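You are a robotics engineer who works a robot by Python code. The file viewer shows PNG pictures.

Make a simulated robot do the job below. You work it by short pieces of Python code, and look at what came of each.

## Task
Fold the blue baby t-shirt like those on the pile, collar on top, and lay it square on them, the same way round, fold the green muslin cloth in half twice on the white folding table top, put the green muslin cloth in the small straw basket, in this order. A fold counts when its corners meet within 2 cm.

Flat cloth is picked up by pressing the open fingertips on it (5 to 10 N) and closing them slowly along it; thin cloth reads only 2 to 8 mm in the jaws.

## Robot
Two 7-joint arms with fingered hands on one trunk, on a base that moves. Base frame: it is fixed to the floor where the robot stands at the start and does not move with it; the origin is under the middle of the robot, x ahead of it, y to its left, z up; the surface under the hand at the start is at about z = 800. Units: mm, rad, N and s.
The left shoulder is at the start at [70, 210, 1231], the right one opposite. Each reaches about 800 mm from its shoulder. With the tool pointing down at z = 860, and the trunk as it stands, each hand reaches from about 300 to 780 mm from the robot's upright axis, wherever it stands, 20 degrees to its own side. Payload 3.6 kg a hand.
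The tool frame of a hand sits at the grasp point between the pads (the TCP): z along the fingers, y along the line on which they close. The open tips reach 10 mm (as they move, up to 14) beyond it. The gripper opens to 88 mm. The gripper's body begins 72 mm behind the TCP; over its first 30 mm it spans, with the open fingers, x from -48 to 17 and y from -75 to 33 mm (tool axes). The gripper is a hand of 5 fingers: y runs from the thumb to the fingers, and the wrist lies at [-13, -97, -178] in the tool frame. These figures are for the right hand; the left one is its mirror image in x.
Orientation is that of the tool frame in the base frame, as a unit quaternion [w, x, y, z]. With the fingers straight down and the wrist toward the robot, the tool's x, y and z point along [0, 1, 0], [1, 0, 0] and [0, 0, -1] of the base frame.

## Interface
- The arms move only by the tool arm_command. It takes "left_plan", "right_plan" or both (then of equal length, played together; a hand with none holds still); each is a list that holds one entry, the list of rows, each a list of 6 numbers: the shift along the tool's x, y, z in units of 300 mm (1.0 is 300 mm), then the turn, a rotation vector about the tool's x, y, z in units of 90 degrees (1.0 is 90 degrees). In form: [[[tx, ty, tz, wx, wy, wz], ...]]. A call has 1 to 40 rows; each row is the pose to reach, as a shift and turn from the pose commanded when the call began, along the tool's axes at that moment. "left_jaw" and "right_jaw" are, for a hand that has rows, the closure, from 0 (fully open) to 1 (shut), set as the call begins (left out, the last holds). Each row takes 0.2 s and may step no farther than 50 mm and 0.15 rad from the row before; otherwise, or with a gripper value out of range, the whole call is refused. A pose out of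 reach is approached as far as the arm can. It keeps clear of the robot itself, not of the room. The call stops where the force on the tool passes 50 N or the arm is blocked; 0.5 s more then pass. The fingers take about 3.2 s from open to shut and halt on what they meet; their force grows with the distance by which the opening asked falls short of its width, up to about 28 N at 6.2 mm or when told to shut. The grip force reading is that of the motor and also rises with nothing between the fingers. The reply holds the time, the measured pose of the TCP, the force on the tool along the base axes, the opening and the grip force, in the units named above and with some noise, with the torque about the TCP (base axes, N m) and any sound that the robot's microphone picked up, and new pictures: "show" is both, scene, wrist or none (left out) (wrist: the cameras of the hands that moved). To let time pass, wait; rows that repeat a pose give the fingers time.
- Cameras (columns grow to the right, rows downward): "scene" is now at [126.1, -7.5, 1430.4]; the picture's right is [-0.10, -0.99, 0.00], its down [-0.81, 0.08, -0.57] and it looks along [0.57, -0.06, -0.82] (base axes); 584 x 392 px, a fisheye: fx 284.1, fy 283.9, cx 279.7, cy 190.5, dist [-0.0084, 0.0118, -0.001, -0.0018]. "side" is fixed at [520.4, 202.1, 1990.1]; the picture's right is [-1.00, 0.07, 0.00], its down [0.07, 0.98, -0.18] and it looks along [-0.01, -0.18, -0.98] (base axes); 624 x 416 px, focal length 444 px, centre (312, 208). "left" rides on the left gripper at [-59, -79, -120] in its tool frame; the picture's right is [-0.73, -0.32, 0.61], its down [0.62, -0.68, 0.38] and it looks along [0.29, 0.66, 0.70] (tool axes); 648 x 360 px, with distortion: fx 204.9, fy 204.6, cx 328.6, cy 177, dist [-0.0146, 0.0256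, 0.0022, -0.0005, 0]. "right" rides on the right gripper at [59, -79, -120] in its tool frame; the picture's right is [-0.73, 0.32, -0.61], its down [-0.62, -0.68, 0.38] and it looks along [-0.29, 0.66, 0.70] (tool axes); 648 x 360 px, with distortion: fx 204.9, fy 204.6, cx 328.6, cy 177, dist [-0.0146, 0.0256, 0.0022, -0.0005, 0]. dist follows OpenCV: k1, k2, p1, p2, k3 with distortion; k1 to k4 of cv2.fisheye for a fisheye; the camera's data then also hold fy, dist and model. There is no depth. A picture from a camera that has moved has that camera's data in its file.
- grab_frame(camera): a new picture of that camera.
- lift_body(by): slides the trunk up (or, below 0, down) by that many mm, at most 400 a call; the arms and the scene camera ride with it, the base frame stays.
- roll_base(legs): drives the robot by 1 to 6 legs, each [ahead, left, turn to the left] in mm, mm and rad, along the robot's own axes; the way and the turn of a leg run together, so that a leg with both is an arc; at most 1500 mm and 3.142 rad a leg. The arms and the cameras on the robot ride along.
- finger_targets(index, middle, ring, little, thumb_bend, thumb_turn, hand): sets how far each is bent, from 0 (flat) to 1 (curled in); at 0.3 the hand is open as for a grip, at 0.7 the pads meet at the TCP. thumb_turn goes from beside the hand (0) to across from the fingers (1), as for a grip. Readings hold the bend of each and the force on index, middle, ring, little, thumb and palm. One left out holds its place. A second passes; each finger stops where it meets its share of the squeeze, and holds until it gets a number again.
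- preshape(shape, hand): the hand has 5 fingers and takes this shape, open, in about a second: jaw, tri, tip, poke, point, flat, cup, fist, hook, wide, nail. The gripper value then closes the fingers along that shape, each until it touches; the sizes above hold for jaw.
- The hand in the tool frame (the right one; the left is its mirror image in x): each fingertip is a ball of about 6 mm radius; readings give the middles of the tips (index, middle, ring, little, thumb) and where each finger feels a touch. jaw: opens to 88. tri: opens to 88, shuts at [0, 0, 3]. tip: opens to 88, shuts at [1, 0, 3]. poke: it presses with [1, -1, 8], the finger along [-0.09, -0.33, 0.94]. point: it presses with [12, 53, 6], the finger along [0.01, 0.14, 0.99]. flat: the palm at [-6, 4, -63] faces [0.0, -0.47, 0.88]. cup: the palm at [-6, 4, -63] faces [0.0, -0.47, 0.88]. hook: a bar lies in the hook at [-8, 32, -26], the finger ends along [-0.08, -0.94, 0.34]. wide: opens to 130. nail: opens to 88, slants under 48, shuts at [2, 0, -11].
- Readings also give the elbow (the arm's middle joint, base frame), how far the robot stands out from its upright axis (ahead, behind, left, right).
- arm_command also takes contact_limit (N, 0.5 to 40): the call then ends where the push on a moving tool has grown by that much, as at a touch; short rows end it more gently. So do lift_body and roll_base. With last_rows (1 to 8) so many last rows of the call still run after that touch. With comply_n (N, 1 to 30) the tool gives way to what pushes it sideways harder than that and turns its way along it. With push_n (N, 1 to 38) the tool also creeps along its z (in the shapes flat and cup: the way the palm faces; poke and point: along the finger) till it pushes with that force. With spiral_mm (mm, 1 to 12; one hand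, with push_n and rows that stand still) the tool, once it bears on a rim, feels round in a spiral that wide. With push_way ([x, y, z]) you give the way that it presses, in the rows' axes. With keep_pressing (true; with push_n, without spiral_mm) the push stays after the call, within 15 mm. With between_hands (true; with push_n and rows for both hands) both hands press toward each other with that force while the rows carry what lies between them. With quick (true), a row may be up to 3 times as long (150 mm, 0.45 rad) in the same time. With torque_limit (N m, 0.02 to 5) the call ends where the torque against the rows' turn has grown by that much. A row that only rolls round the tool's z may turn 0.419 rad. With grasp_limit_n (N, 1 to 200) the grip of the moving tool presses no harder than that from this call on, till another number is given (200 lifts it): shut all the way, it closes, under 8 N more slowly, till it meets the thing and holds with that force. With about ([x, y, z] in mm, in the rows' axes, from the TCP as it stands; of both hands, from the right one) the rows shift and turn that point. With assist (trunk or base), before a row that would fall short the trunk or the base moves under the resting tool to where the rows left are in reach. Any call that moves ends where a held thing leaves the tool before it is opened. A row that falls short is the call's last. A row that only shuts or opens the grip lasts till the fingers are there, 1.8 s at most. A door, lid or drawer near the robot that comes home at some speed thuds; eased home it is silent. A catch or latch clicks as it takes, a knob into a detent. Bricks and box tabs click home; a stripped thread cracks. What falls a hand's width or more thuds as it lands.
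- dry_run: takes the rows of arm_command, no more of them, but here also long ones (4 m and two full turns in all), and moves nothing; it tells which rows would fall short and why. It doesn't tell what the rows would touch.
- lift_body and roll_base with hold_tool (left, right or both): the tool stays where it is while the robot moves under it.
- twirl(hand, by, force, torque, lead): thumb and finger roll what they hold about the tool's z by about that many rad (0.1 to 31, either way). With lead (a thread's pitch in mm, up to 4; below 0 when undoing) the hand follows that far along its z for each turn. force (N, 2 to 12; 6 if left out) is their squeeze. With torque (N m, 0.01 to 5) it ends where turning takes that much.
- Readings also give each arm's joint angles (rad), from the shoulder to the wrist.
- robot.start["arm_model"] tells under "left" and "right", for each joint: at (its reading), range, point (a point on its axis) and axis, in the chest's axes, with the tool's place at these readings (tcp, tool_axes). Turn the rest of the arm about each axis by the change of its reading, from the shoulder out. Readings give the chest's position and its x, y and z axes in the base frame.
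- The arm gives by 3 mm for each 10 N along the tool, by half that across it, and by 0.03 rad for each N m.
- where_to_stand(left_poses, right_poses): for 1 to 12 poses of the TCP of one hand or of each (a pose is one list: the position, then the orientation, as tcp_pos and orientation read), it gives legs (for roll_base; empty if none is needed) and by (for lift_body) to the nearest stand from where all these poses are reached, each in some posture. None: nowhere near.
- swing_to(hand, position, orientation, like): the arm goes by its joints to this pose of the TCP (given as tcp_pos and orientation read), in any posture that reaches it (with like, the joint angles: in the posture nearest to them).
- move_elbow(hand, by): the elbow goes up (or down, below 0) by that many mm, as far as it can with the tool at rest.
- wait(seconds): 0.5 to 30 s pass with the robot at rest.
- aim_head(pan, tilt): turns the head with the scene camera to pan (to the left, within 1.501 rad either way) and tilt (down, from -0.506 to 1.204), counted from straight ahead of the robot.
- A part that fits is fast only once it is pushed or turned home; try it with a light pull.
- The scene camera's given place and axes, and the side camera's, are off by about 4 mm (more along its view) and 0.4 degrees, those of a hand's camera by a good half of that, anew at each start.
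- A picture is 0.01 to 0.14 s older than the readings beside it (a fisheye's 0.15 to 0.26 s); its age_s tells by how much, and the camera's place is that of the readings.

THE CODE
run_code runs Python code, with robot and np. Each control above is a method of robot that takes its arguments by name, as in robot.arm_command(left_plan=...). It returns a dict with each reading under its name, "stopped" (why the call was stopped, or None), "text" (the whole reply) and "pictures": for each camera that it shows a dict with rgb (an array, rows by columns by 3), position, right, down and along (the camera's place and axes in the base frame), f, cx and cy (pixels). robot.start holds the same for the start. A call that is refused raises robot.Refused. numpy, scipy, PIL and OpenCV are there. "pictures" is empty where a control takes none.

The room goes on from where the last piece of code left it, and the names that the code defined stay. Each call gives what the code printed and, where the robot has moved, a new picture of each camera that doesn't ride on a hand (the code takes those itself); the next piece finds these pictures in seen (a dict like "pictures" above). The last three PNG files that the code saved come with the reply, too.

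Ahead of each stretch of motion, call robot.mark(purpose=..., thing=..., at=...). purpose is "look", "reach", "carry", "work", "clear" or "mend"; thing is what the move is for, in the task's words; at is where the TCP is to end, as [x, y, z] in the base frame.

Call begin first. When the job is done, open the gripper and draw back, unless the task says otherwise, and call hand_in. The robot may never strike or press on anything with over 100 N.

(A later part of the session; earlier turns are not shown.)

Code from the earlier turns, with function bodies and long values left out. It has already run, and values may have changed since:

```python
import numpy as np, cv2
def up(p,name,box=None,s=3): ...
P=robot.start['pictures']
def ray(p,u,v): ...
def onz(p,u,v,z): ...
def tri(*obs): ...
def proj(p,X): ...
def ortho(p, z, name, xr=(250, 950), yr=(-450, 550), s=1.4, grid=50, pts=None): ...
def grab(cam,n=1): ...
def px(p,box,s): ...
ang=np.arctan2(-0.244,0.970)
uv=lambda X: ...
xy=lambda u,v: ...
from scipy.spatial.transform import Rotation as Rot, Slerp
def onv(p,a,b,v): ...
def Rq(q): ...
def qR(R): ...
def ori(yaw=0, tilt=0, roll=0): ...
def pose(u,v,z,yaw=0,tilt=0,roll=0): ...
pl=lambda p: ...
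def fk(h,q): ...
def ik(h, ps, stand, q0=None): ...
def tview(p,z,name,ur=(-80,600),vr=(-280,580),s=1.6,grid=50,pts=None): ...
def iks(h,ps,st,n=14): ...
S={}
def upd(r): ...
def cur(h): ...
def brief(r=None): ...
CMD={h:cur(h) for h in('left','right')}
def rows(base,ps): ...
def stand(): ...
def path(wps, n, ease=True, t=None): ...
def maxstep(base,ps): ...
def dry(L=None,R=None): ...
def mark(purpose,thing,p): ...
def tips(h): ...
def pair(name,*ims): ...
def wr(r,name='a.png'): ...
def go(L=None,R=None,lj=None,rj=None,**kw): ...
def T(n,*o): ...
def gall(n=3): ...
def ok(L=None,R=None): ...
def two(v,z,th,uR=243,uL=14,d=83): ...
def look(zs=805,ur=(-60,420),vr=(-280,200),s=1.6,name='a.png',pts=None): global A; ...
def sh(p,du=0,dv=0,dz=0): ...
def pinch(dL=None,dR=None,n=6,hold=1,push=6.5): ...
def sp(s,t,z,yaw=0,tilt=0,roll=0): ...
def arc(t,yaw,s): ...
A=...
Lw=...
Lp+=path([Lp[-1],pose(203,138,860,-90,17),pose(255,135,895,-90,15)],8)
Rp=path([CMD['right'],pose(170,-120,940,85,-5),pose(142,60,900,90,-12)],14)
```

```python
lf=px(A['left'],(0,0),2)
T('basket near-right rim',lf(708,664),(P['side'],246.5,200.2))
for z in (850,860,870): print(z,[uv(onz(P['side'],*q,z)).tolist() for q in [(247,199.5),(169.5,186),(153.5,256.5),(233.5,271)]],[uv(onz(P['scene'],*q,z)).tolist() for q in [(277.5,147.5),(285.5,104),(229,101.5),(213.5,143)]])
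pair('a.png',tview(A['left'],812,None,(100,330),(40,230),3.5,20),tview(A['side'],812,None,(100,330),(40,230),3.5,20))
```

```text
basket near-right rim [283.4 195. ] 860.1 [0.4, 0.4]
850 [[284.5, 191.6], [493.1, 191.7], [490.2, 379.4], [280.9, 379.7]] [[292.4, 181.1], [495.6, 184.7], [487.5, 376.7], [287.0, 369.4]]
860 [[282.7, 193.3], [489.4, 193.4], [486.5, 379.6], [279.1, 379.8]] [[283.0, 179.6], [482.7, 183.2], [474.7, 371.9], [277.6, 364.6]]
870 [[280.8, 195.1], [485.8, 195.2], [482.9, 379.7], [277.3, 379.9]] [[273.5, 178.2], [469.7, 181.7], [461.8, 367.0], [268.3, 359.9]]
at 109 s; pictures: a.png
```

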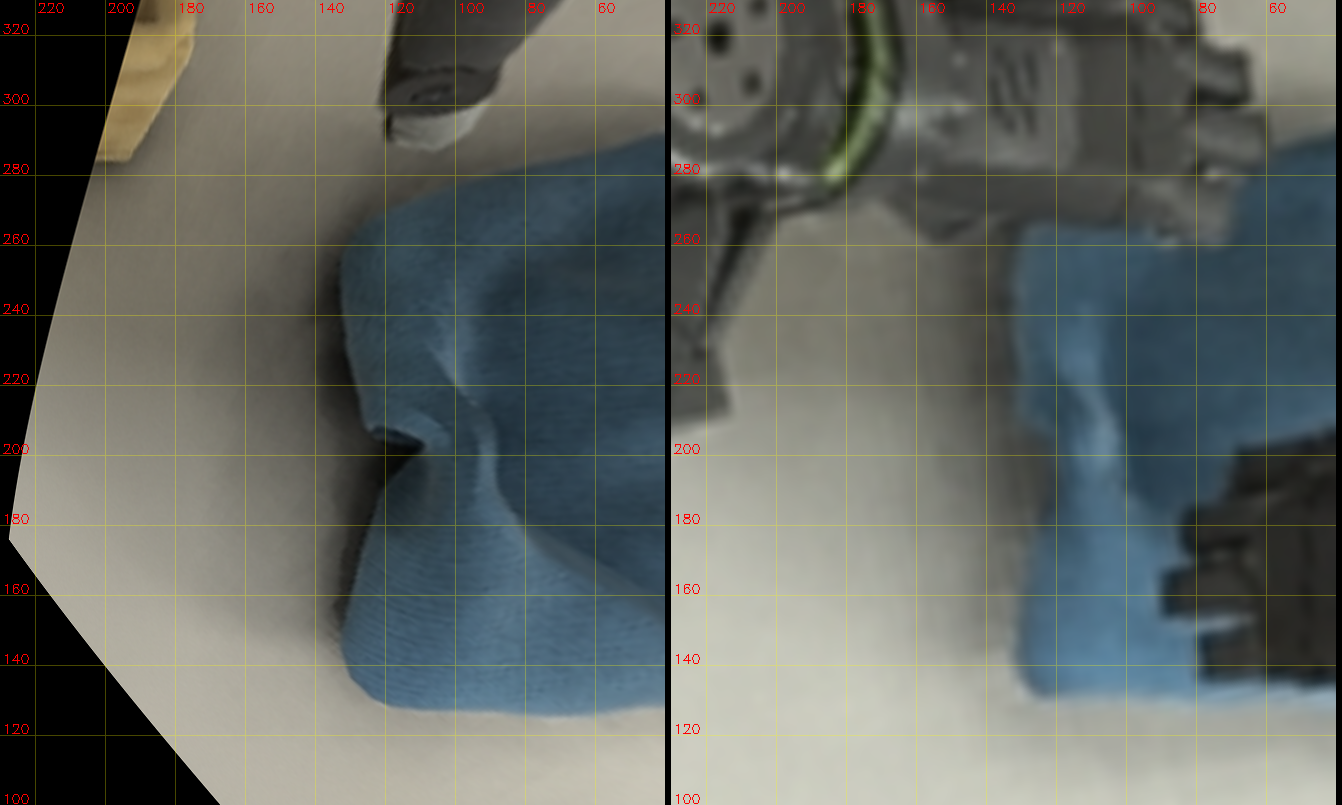

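```python
gL=pose(252,118,817,-89,11); gR=pose(147,119,817,90,-12)
Lp=path([CMD['left'],pose(252,119,850,-89,11),gL],9); Rp=path([CMD['right'],pose(147,114,855,90,-12),gR],9)
if ok(Lp,Rp):
    mark('reach','blue baby t-shirt',gL)
    go(Lp,Rp,0.61,0.61)
    r=go([gL]*3,[gR]*3,push_n=4,show='wrist'); print(tips('left'),tips('right')); wr(r)
```

```text
stopped: None clock 111.1
left [253.2 118.7] 815.2 yaw -89 w 34.0 gf 0.0 F [0.9, 0.2, 1.4] ff [0.0, 0.0, 0.1, 0.0, 1.5, 0.0] q [0.85, 0.54, -1.02, 0.94, 1.88, -1.17, -1.56] elb [-12.1 306.3] 1061.0
right [147.8 118.1] 814.5 yaw 90 w 34.3 gf 0.1 F [0.3, 0.1, 2.1] ff [0.9, 0.0, 0.0, 0.0, 0.0, 0.1] q [1.19, -0.09, -1.8, 1.09, 1.48, -0.82, -0.38] elb [  51.7 -193.2] 1113.0
stopped: None clock 112.7
left [253.2 118.4] 814.7 yaw -89 w 35.8 gf 0.0 F [0.5, -0.7, 2.7] ff [0.1, 0.0, 0.1, 0.1, 1.9, 0.0] q [0.85, 0.54, -1.02, 0.94, 1.88, -1.17, -1.56] elb [-12.1 306.3] 1060.0
right [147.9 118.5] 814.5 yaw 90 w 34.3 gf 0.0 F [0.7, -0.1, 5.9] ff [5.1, 0.0, 0.0, 0.0, 0.0, 0.1] q [1.19, -0.09, -1.8, 1.09, 1.48, -0.82, -0.38] elb [  51.9 -194.2] 1113.0
[[248.7  95.5 816.5]
 [262.2  95.5 815.9]
 [276.1  95.4 819. ]
 [289.2  95.1 830.2]
 [253.9 141.5 807.8]] [[142.3 139.1 806.6]
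 [156.8 140.7 806.7]
 [170.6 142.3 808.8]
 [184.  144.8 819.1]
 [148.   94.9 817.1]]
at 113 s; pictures: scene, side, a.png
```

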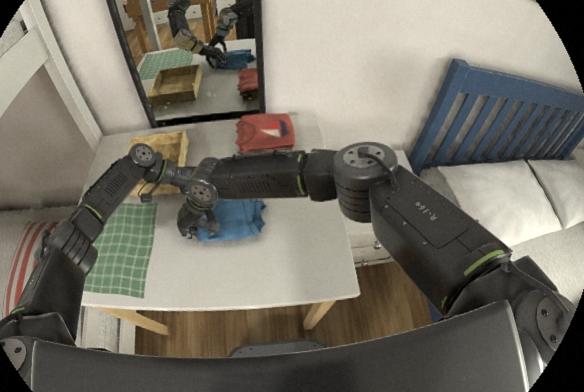

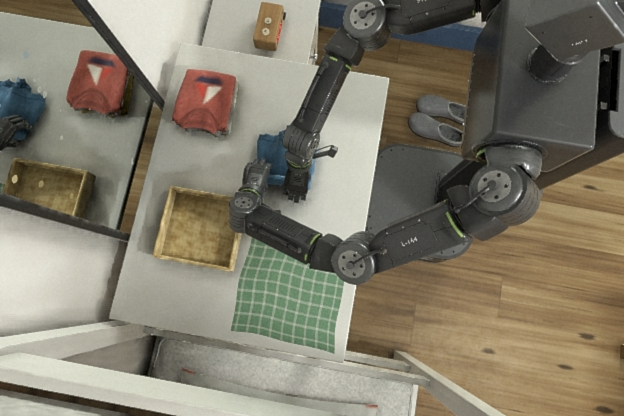

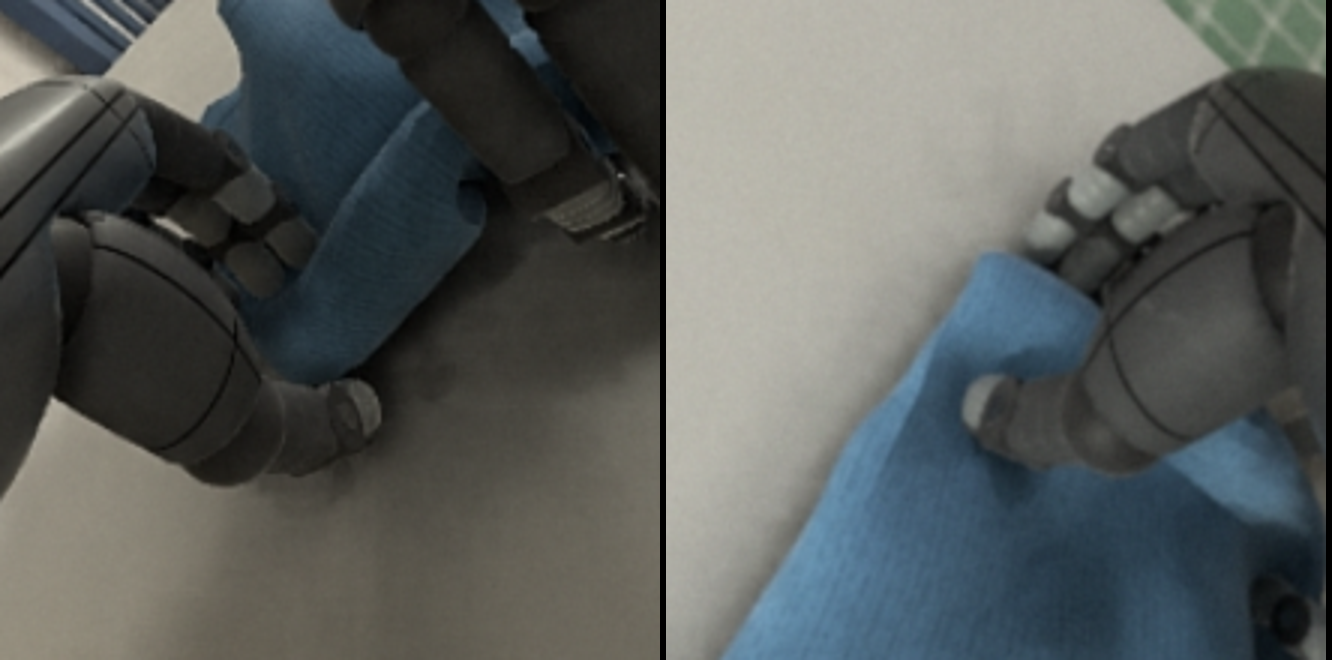

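```python
r=pinch((0,-12,-3),(0,-12,-3),n=6,hold=2,push=4); wr(r,'c.png')
Lp=path([CMD['left'],pose(257,95,865,-89,9),pose(260,60,935,-89,4),pose(261,25,1000,-89,0)],12)
Rp=path([CMD['right'],pose(145,95,865,90,-9),pose(143,60,935,90,-4),pose(143,25,1000,90,0)],12)
if ok(Lp,Rp):
    mark('carry','blue baby t-shirt',Lp[-1])
    r=go(Lp,Rp); A=gall(); up(A['right'],'a.png',None,2); up(A['left'],'b.png',None,2)
```

```text
stopped: None clock 115.0
left [253.3 106.2] 814.2 yaw -89 w 0.0 gf 28.0 F [1.6, 0.0, 4.8] ff [0.0, 0.0, 0.0, 0.1, 0.0, 0.0] q [0.85, 0.52, -1.02, 0.95, 1.87, -1.15, -1.54] elb [-10.9 301.5] 1058.0
right [147.4 107.2] 813.9 yaw 90 w 0.0 gf 27.8 F [-0.2, 0.8, 4.9] ff [0.0, 0.1, 0.0, 0.0, 0.0, 0.0] q [1.2, -0.05, -1.81, 1.14, 1.46, -0.82, -0.37] elb [  54.6 -204.9] 1114.0
stopped: None clock 118.4
left [260.9  24.5] 997.7 yaw -89 w 0.0 gf 27.8 F [-0.6, 0.0, -1.0] ff [0.0, 0.1, 0.1, 0.0, 0.0, 0.0] q [1.26, 0.53, -1.24, 1.36, 1.74, -1.22, -0.84] elb [ 39.3 302.7] 1156.0
right [143.2  23.4] 998.6 yaw 90 w 0.0 gf 28.0 F [1.1, -0.1, 0.0] ff [0.0, 0.1, 0.0, 0.1, 0.0, 0.1] q [1.39, 0.43, -1.52, 1.78, 1.56, -0.95, -0.26] elb [  60.7 -351.8] 1181.0
at 119 s; pictures: scene, side, c.png, a.png, b.png
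```

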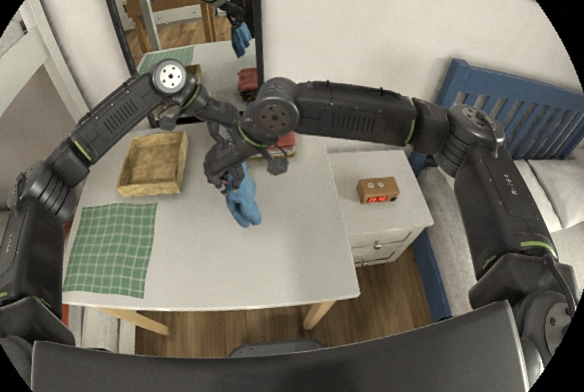

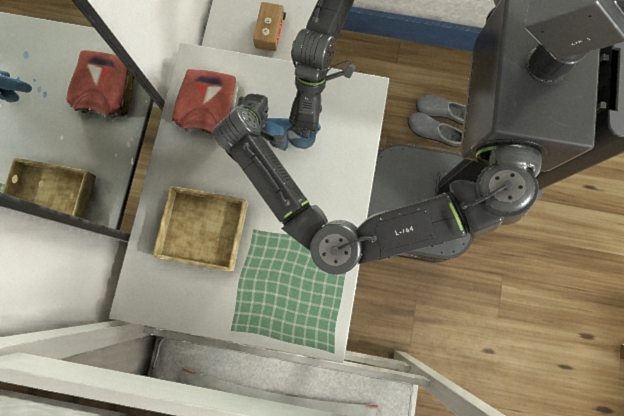

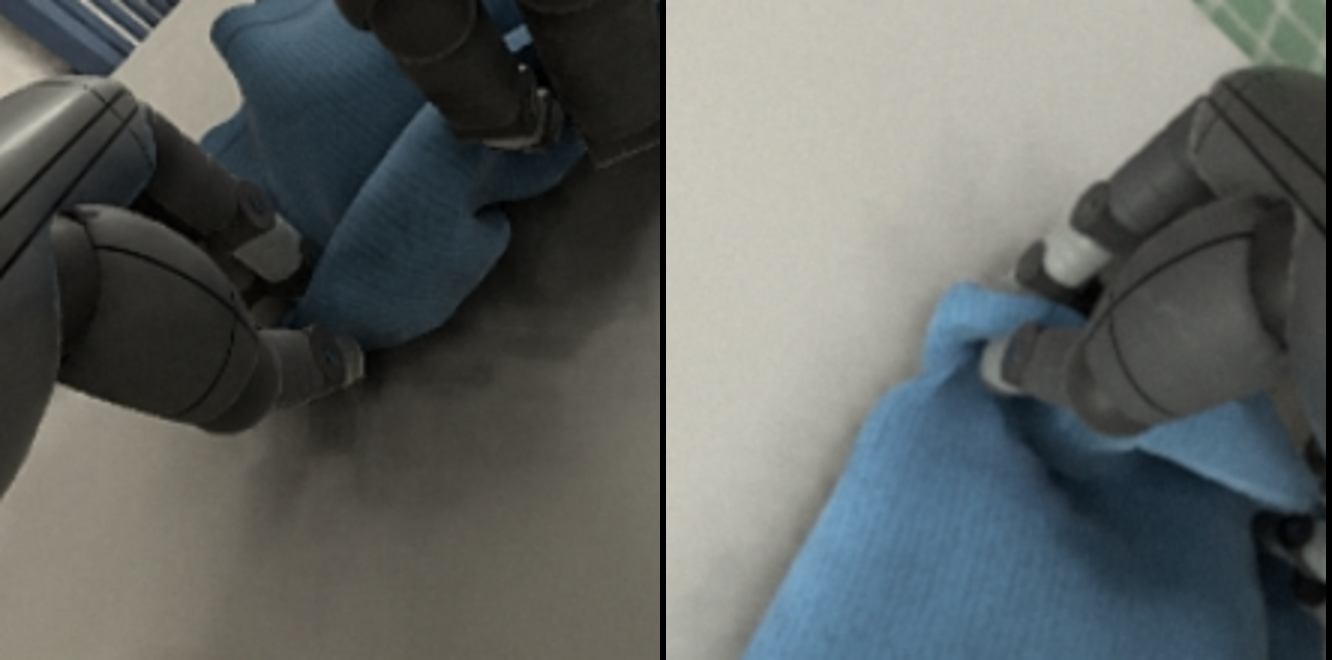

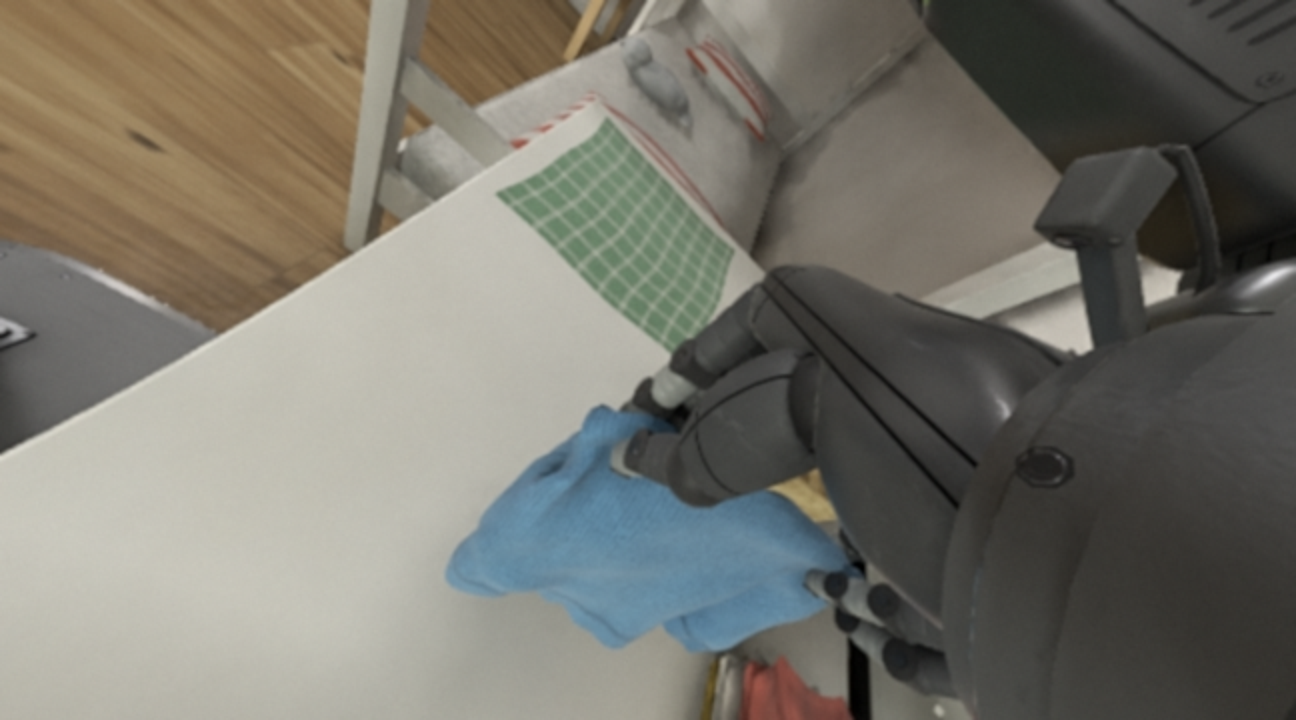

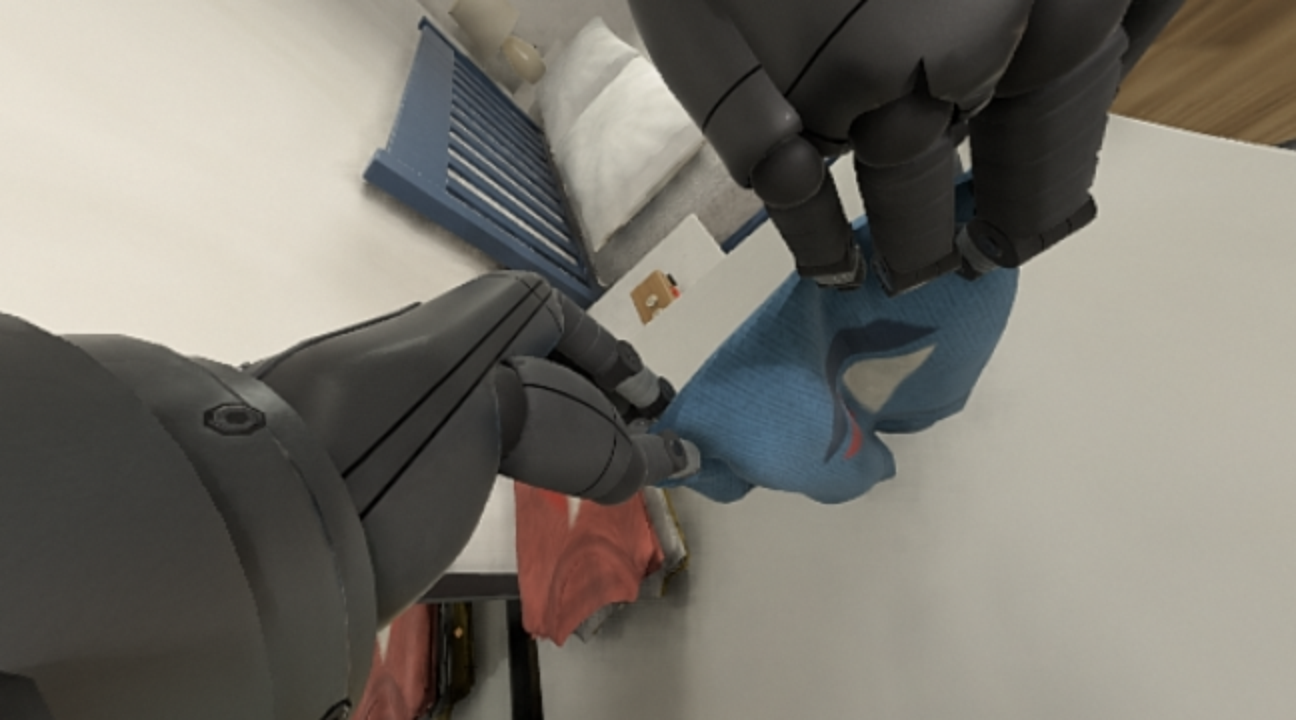

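```python
def legclear(st):
    a=np.radians(st[2]); out=[]
    for L in ([15,-213],[15,505]):
        d=np.array(L)-st[:2]; x=d[0]*np.cos(a)+d[1]*np.sin(a); y=-d[0]*np.sin(a)+d[1]*np.cos(a)
        q=np.abs([x,y])-122; out.append(round(np.linalg.norm(np.maximum(q,0))+min(max(q),0)-110-28))
    return out
for st in [(-60,110,-20,1231),(-70,115,-20,1171),(-70,110,-12,1201),(-40,110,-15,1231)]:
    print(st,legclear(np.array(st)))
    ql=S['left_joint angles'];qr=S['right_joint angles']
    for v,z,t in [(90,1020,0),(-20,940,-5),(-120,878,-12),(-150,878,-12)]:
        ql,e,el=ik('left',pose(511,v,z,-89,t),st,ql); qr,e2,er=ik('right',pose(393,v,z,90,-t),st,qr)
        print('  ',v,'L',ql.round(2),e,[int(x) for x in el],'R',qr.round(2),e2,[int(x) for x in er])
up(A['scene'],'a.png',(190,130,290,240),9)
```

```text
(-60, 110, -20, 1231) [29, 137]
   90 L [ 1.23  0.88 -1.2   1.6   1.71 -1.13 -0.59] 0.0 [346, 419, 1170] R [ 1.38  0.13 -1.43  1.45  1.77 -1.14 -0.7 ] 0.0 [212, -226, 1179]
   -20 L [ 1.22  0.51 -1.33  1.3   1.52 -1.05 -0.51] 0.0 [368, 310, 1141] R [ 1.19  0.39 -1.4   1.43  1.85 -1.13 -1.06] 0.0 [159, -289, 1127]
   -120 L [ 1.22 -0.01 -1.38  0.6   1.5  -1.04 -0.69] 0.0 [337, 156, 1133] R [ 1.04  0.48 -1.29  1.15  2.01 -1.24 -1.51] 0.0 [125, -307, 1094]
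   -150 L [ 1.26 -0.25 -1.31  0.19  1.52 -1.03 -0.89] 4.1 [302, 93, 1150] R [ 1.04  0.5  -1.27  1.08  2.03 -1.3  -1.58] 0.0 [122, -312, 1097]
(-70, 115, -20, 1171) [34, 136]
   90 L [ 1.35  0.84 -1.16  1.54  1.75 -1.25 -0.56] 0.0 [346, 412, 1134] R [ 1.48  0.11 -1.36  1.4   1.84 -1.24 -0.69] 0.0 [208, -217, 1149]
   -20 L [ 1.32  0.49 -1.3   1.29  1.57 -1.15 -0.49] 0.0 [366, 308, 1109] R [ 1.28  0.39 -1.34  1.43  1.89 -1.22 -1.  ] 0.0 [158, -287, 1093]
   -120 L [ 1.33  0.01 -1.37  0.64  1.53 -1.13 -0.65] 0.0 [337, 162, 1103] R [ 1.12  0.51 -1.25  1.21  2.02 -1.31 -1.41] 0.0 [120, -312, 1058]
   -150 L [ 1.37 -0.25 -1.31  0.2   1.56 -1.13 -0.86] 2.5 [298, 95, 1120] R [ 1.13  0.53 -1.24  1.15  2.05 -1.36 -1.48] 0.0 [117, -317, 1062]
(-70, 110, -12, 1201) [41, 144]
   90 L [ 1.34  0.62 -1.21  1.39  1.73 -1.23 -0.66] 0.0 [327, 400, 1151] R [ 1.43  0.32 -1.4   1.56  1.79 -1.15 -0.61] 0.0 [230, -238, 1166]
   -20 L [ 1.31  0.25 -1.34  1.06  1.59 -1.12 -0.64] 0.0 [338, 289, 1129] R [ 1.22  0.59 -1.37  1.57  1.87 -1.11 -0.97] 0.0 [172, -308, 1115]
   -120 L [ 1.3  -0.34 -1.28  0.19  1.5  -1.07 -0.93] 12.9 [280, 120, 1136] R [ 1.04  0.72 -1.26  1.34  2.05 -1.2  -1.43] 0.0 [129, -332, 1083]
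   -150 L [ 1.33 -0.35 -1.56  0.23  1.75 -0.98 -0.87] 26.3 [276, 116, 1135] R [ 1.04  0.74 -1.24  1.28  2.08 -1.25 -1.49] 0.0 [124, -338, 1086]
(-40, 110, -15, 1231) [38, 136]
   90 L [ 1.25  0.77 -1.22  1.61  1.67 -1.14 -0.56] 0.0 [352, 423, 1166] R [ 1.39  0.3  -1.46  1.65  1.74 -1.08 -0.57] 0.0 [241, -248, 1181]
   -20 L [ 1.23  0.4  -1.35  1.29  1.5  -1.06 -0.49] 0.0 [372, 312, 1138] R [ 1.18  0.58 -1.42  1.63  1.83 -1.04 -0.97] 0.0 [178, -315, 1132]
   -120 L [ 1.22 -0.14 -1.4   0.54  1.49 -1.04 -0.7 ] 0.0 [335, 154, 1135] R [ 0.99  0.7  -1.3   1.37  2.04 -1.15 -1.46] 0.0 [134, -336, 1100]
   -150 L [ 1.25 -0.35 -1.31  0.19  1.48 -1.01 -0.87] 6.9 [303, 100, 1150] R [ 0.99  0.73 -1.28  1.32  2.07 -1.2  -1.53] 0.0 [128, -342, 1103]
at 119 s; pictures: a.png
```

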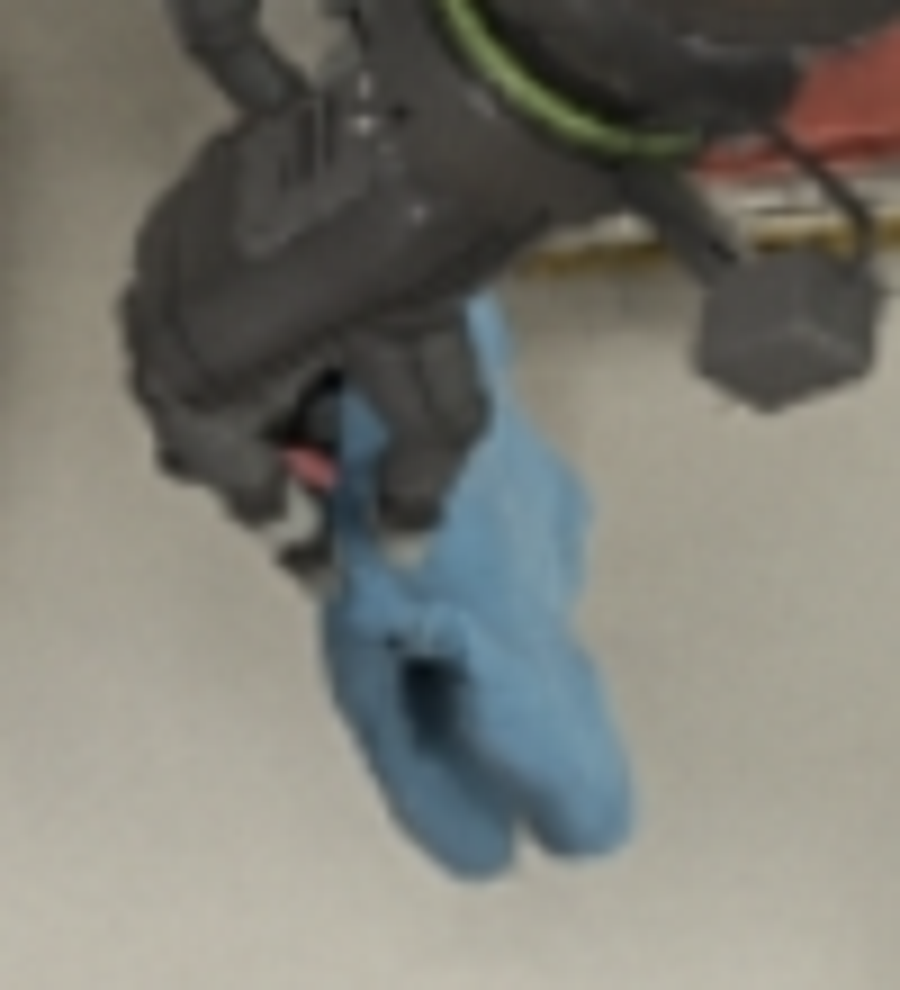

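```python
print('mirror at u',(uv(onz(P['side'],98.5,85.5,854))+[457,0])/[2,1], uv(onz(P['side'],204,104,854)))
def leg_to(a,b):
    th=np.radians(b[2]-a[2]); d=np.array(b[:2])-a[:2]; m=np.radians(a[2])+th/2
    k=np.sinc(th/2/np.pi); return [float((d[0]*np.cos(m)+d[1]*np.sin(m))/k),float((-d[0]*np.sin(m)+d[1]*np.cos(m))/k),float(th)]
def sim_leg(a,l,n=10):
    p=np.array(a[:2],float); h=np.radians(a[2]); out=[]
    for i in range(n):
        m=h+l[2]/n/2; p=p+np.array([l[0]*np.cos(m)-l[1]*np.sin(m),l[0]*np.sin(m)+l[1]*np.cos(m)])/n; h+=l[2]/n; out.append(np.array([*p,np.degrees(h)]))
    return out
def bstand(): x=S['robot x, y, heading']; return np.array([*uv(x),np.degrees(x[2]-ang)])
a=bstand(); tgt=np.array([-52,115,-24.]); l=leg_to(a,tgt); print(a,l,[legclear(x)[0] for x in sim_leg(a,l)])
mid=np.array([-215,85,-10.]); l1=leg_to(a,mid); l2=leg_to(mid,tgt); print(l1,l2,[legclear(x)[0] for x in sim_leg(a,l1,5)+sim_leg(mid,l2,5)])
def carry_back(p,frm,to):
    # pose p wanted at stand 'to' -> the same pose relative to the robot at stand 'frm'
    Rz=Rot.from_euler('z',np.radians(frm[2]-to[2])); return (Rz.apply(p[0]-[*xy(*to[:2]),0])+[*xy(*frm[:2]),0],Rz*p[1])
pL=carry_back(pose(514,95,1030,-89),a,tgt); pR=carry_back(pose(396,95,1030,90),a,tgt); print(uv(pL[0]),uv(pR[0]))
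Lp=path([CMD['left'],pL],8); Rp=path([CMD['right'],pR],8); print(ok(Lp,Rp))
for v,z,t in [(95,1030,0),(-120,878,-12),(-150,878,-12)]:
    ql,e,el=ik('left',pose(514,v,z,-89,t),(*tgt,1231),S['left_joint angles']); qr,e2,er=ik('right',pose(396,v,z,90,-t),(*tgt,1231),S['right_joint angles'])
    print('  ',v,'L',ql.round(2),e,[int(x) for x in el],'R',qr.round(2),e2,[int(x) for x in er])
```

```text
mirror at u [603.35 -49.8 ] [452.6 -47.6]
[-297.          -40.9           0.48320741] [209.6803571057375, 204.10524086062915, -0.4273125807360921] [47, 38, 30, 24, 19, 17, 17, 19, 23, 29]
[71.37294955111982, 132.45299243147315, -0.18296648545688587] [147.47312057643282, 76.53598776189278, -0.24434609527920614] [55, 55, 57, 60, 66, 55, 45, 38, 32, 29]
[226.4 175.5] [119.  126.6]
True
   95 L [ 1.23  1.01 -1.18  1.69  1.72 -1.12 -0.55] 0.0 [358, 431, 1179] R [ 1.4   0.04 -1.42  1.39  1.79 -1.17 -0.72] 0.0 [208, -213, 1183]
   -120 L [ 1.22  0.15 -1.42  0.81  1.48 -1.02 -0.55] 0.0 [367, 177, 1130] R [ 1.04  0.38 -1.26  1.07  1.97 -1.3  -1.54] 0.0 [124, -290, 1090]
   -150 L [ 1.24 -0.01 -1.42  0.56  1.53 -1.02 -0.66] 0.0 [348, 131, 1137] R [ 1.05  0.4  -1.24  0.99  1.98 -1.36 -1.61] 0.0 [123, -295, 1094]
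at 120 s; pictures: scene, side
```

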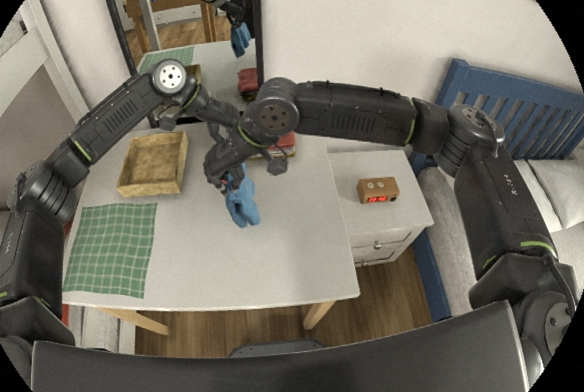

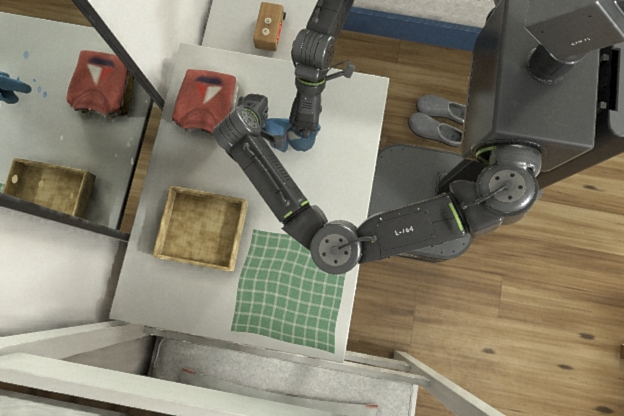

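```python
mid=np.array([-212,82,-16.]); l1=leg_to(a,mid); l2=leg_to(mid,tgt); print([legclear(x)[0] for x in sim_leg(a,l1,5)+sim_leg(mid,l2,5)])
pL=carry_back(pose(508,95,1040,-89),a,tgt); pR=carry_back(pose(390,95,1040,90),a,tgt)
Lp=path([CMD['left'],pL],8); Rp=path([CMD['right'],pR],8)
def roll(legs,**kw):
    r=robot.roll_base(legs=legs,**kw); brief(r); print(bstand().round(1))
    for h in CMD: CMD[h]=cur(h)
    return r
if ok(Lp,Rp):
    mark('carry','blue baby t-shirt',pose(508,95,1040))
    go(Lp,Rp); r=roll([l1,l2]); A=gall(); up(A['right'],'a.png',None,2); up(A['left'],'b.png',None,2)
```

```text
[57, 58, 59, 62, 65, 52, 41, 33, 29, 29]
stopped: None clock 121.9
left [220.3 172.9] 1038.3 yaw -65 w 0.0 gf 28.5 F [-0.4, -0.5, -0.3] ff [0.1, 0.0, 0.0, 0.0, 0.0, 0.0] q [1.22, 1.03, -1.14, 1.76, 1.71, -1.14, -0.5] elb [-57.4 420.7] 1180.0
right [114.2 123.3] 1038.9 yaw 114 w 0.0 gf 28.5 F [1.1, 0.5, 0.0] ff [0.0, 0.0, 0.0, 0.1, 0.1, 0.0] q [1.44, 0.07, -1.45, 1.46, 1.82, -1.14, -0.68] elb [  79.2 -241. ] 1194.0
stopped: None clock 124.9
left [510.3  97.5] 1037.0 yaw -89 w 0.0 gf 28.3 F [-1.0, -0.7, -0.1] ff [0.0, 0.0, 0.0, 0.0, 0.1, 0.0] q [1.22, 1.03, -1.14, 1.76, 1.71, -1.14, -0.5] elb [358.1 437.6] 1180.0
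right [392.7  97. ] 1038.1 yaw 90 w 0.0 gf 27.7 F [0.5, -0.2, 0.1] ff [0.1, 0.1, 0.0, 0.0, 0.1, 0.0] q [1.44, 0.07, -1.45, 1.46, 1.82, -1.14, -0.68] elb [ 209.1 -220.6] 1194.0
[-50.5 116.8 -24.1]
at 125 s; pictures: scene, side, a.png, b.png
```

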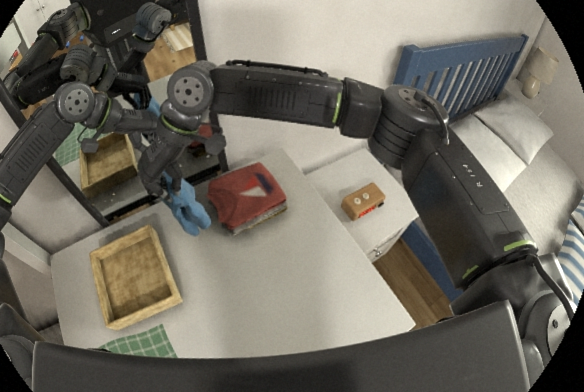

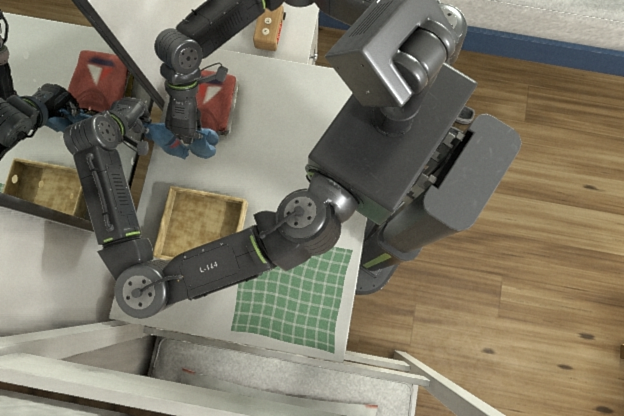

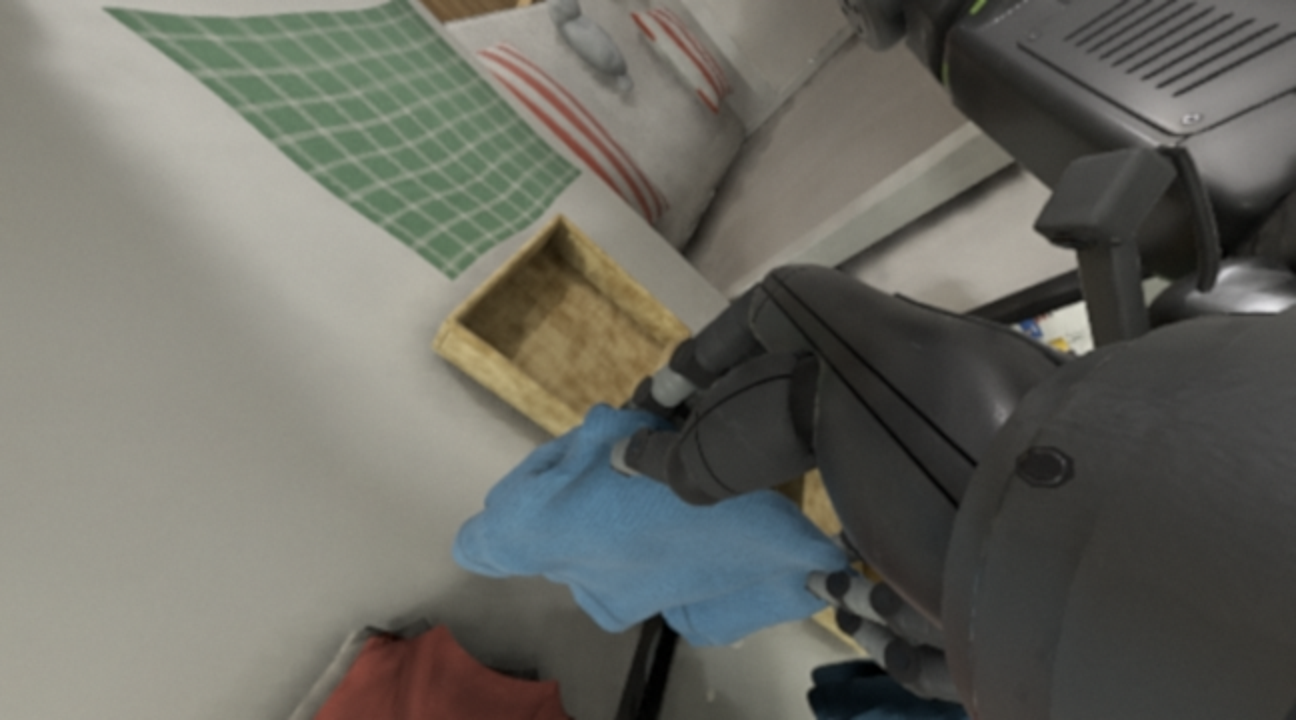

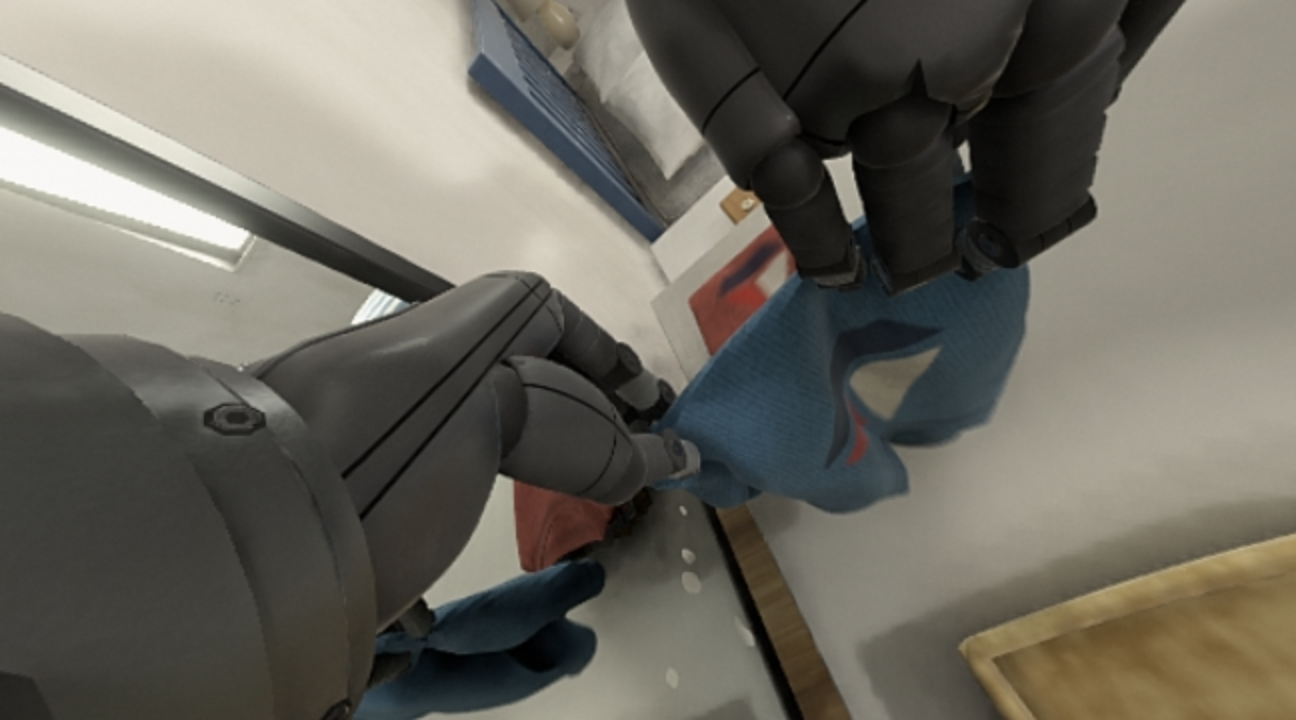

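```python
tview(A['scene'],852,'c.png',(350,560),(-180,60),3,20)
W=[(78,985,0),(20,950,4),(-42,920,9),(-90,897,13),(-118,884,15)]
Lw=[CMD['left']]+[pose(513,v,z,-89,-t) for v,z,t in W]; Rw=[CMD['right']]+[pose(396,v,z,90,t) for v,z,t in W]
tt=[0,57,125,194,247,280]
Lp=path(Lw,20,t=tt); Rp=path(Rw,20,t=tt)
if ok(Lp,Rp):
    mark('carry','blue baby t-shirt',Lp[-1])
    r=go(Lp,Rp); look(872,(330,580),(-200,110),2.4); up(A['left'],'b.png',None,2)
```

```text
stopped: None clock 132.7
left [ 511.2 -119.1] 884.8 yaw -89 w 0.0 gf 27.8 F [-0.4, 1.1, 0.1] ff [0.0, 0.0, 0.1, 0.0, 0.1, 0.1] q [1.22, 0.15, -1.38, 0.87, 1.39, -1.1, -0.48] elb [370.7 177.9] 1130.0
right [ 394.5 -119.1] 884.6 yaw 90 w 0.0 gf 28.5 F [1.0, 1.1, 2.2] ff [0.0, 0.0, 0.0, 0.1, 0.0, 0.0] q [1.06, 0.42, -1.3, 1.11, 2.06, -1.27, -1.57] elb [ 120.7 -299.6] 1095.0
at 133 s; pictures: scene, side, c.png, a.png, b.png
```

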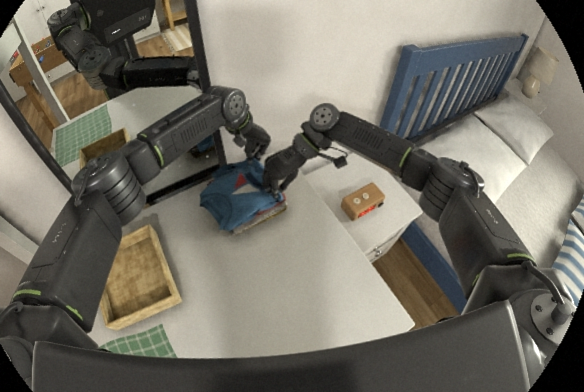

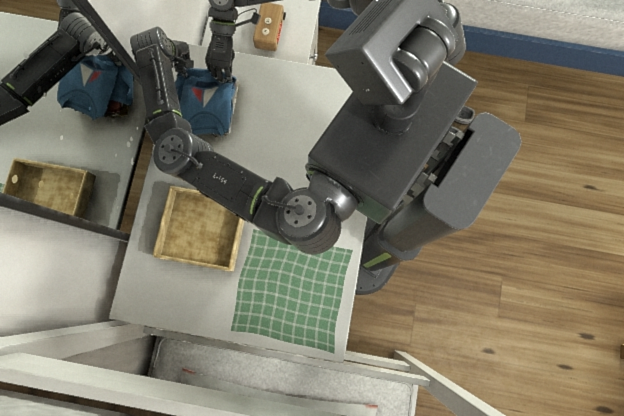

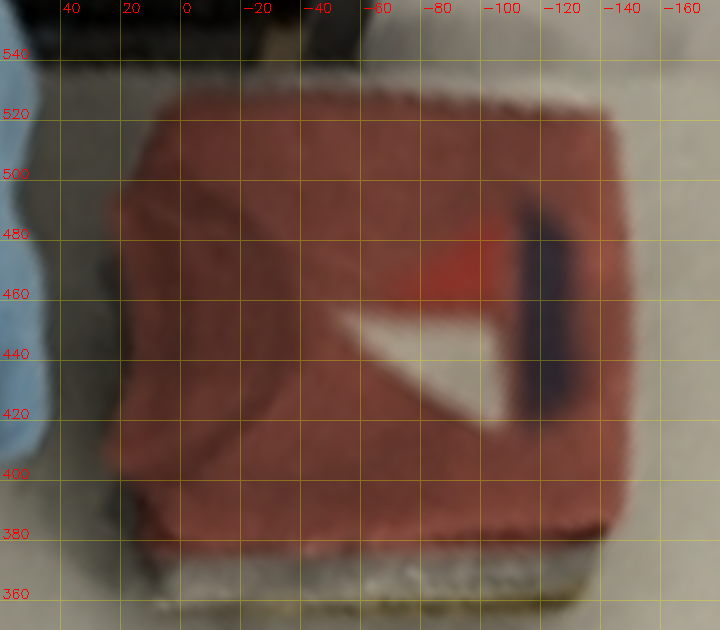

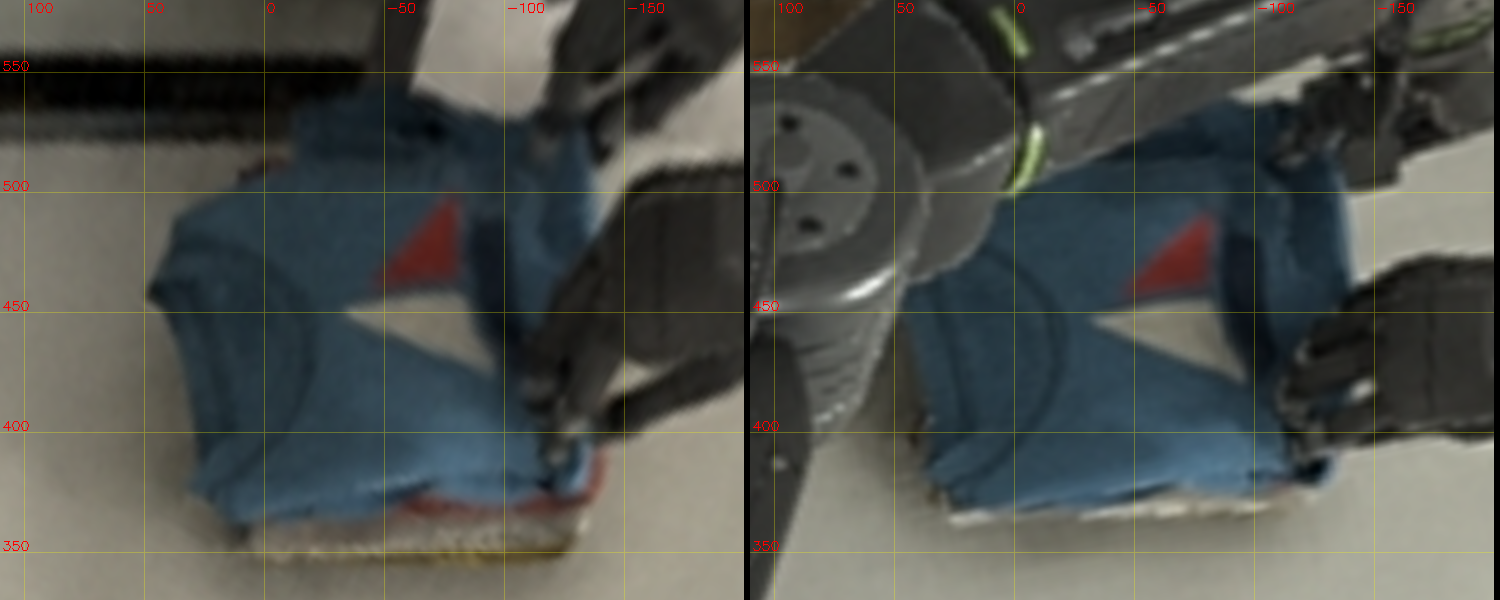

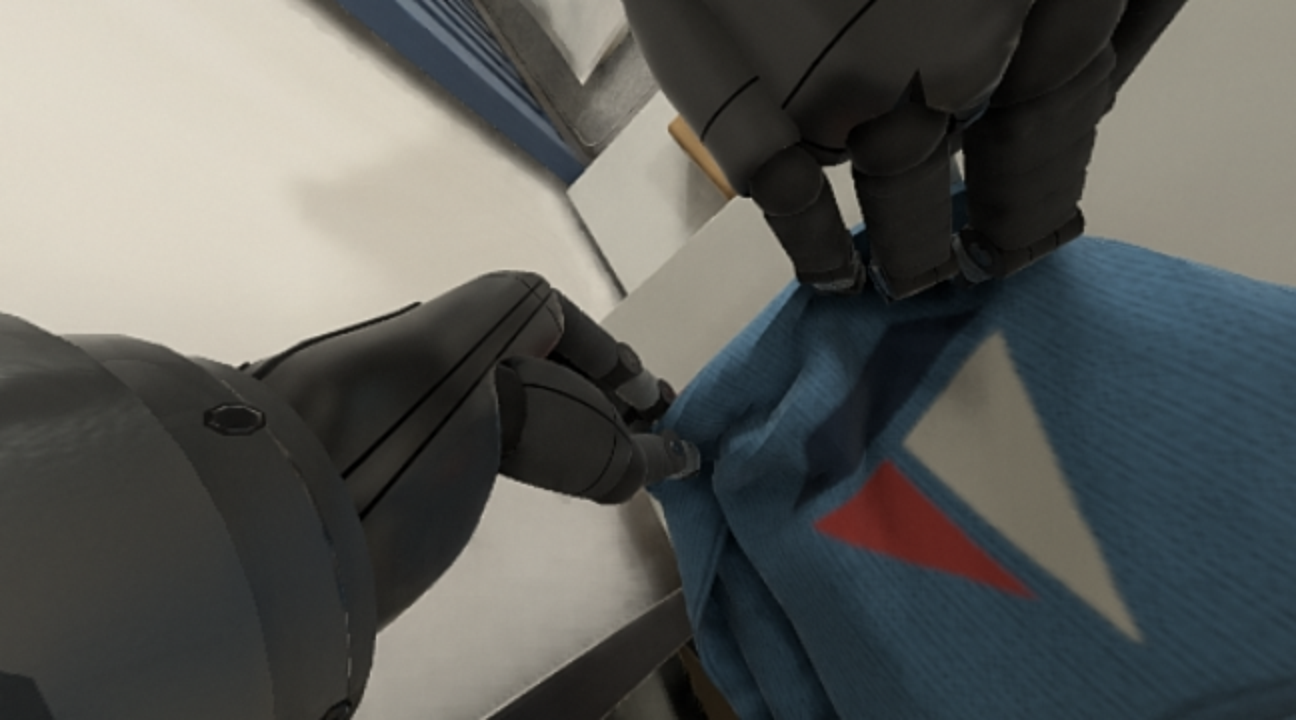

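```python
up(A['scene'],'a.png',(190,140,310,250),9); up(A['side'],'b.png',(40,45,250,145),7); up(A['right'],'c.png',None,2)
```

```text
at 133 s; pictures: a.png, b.png, c.png
```

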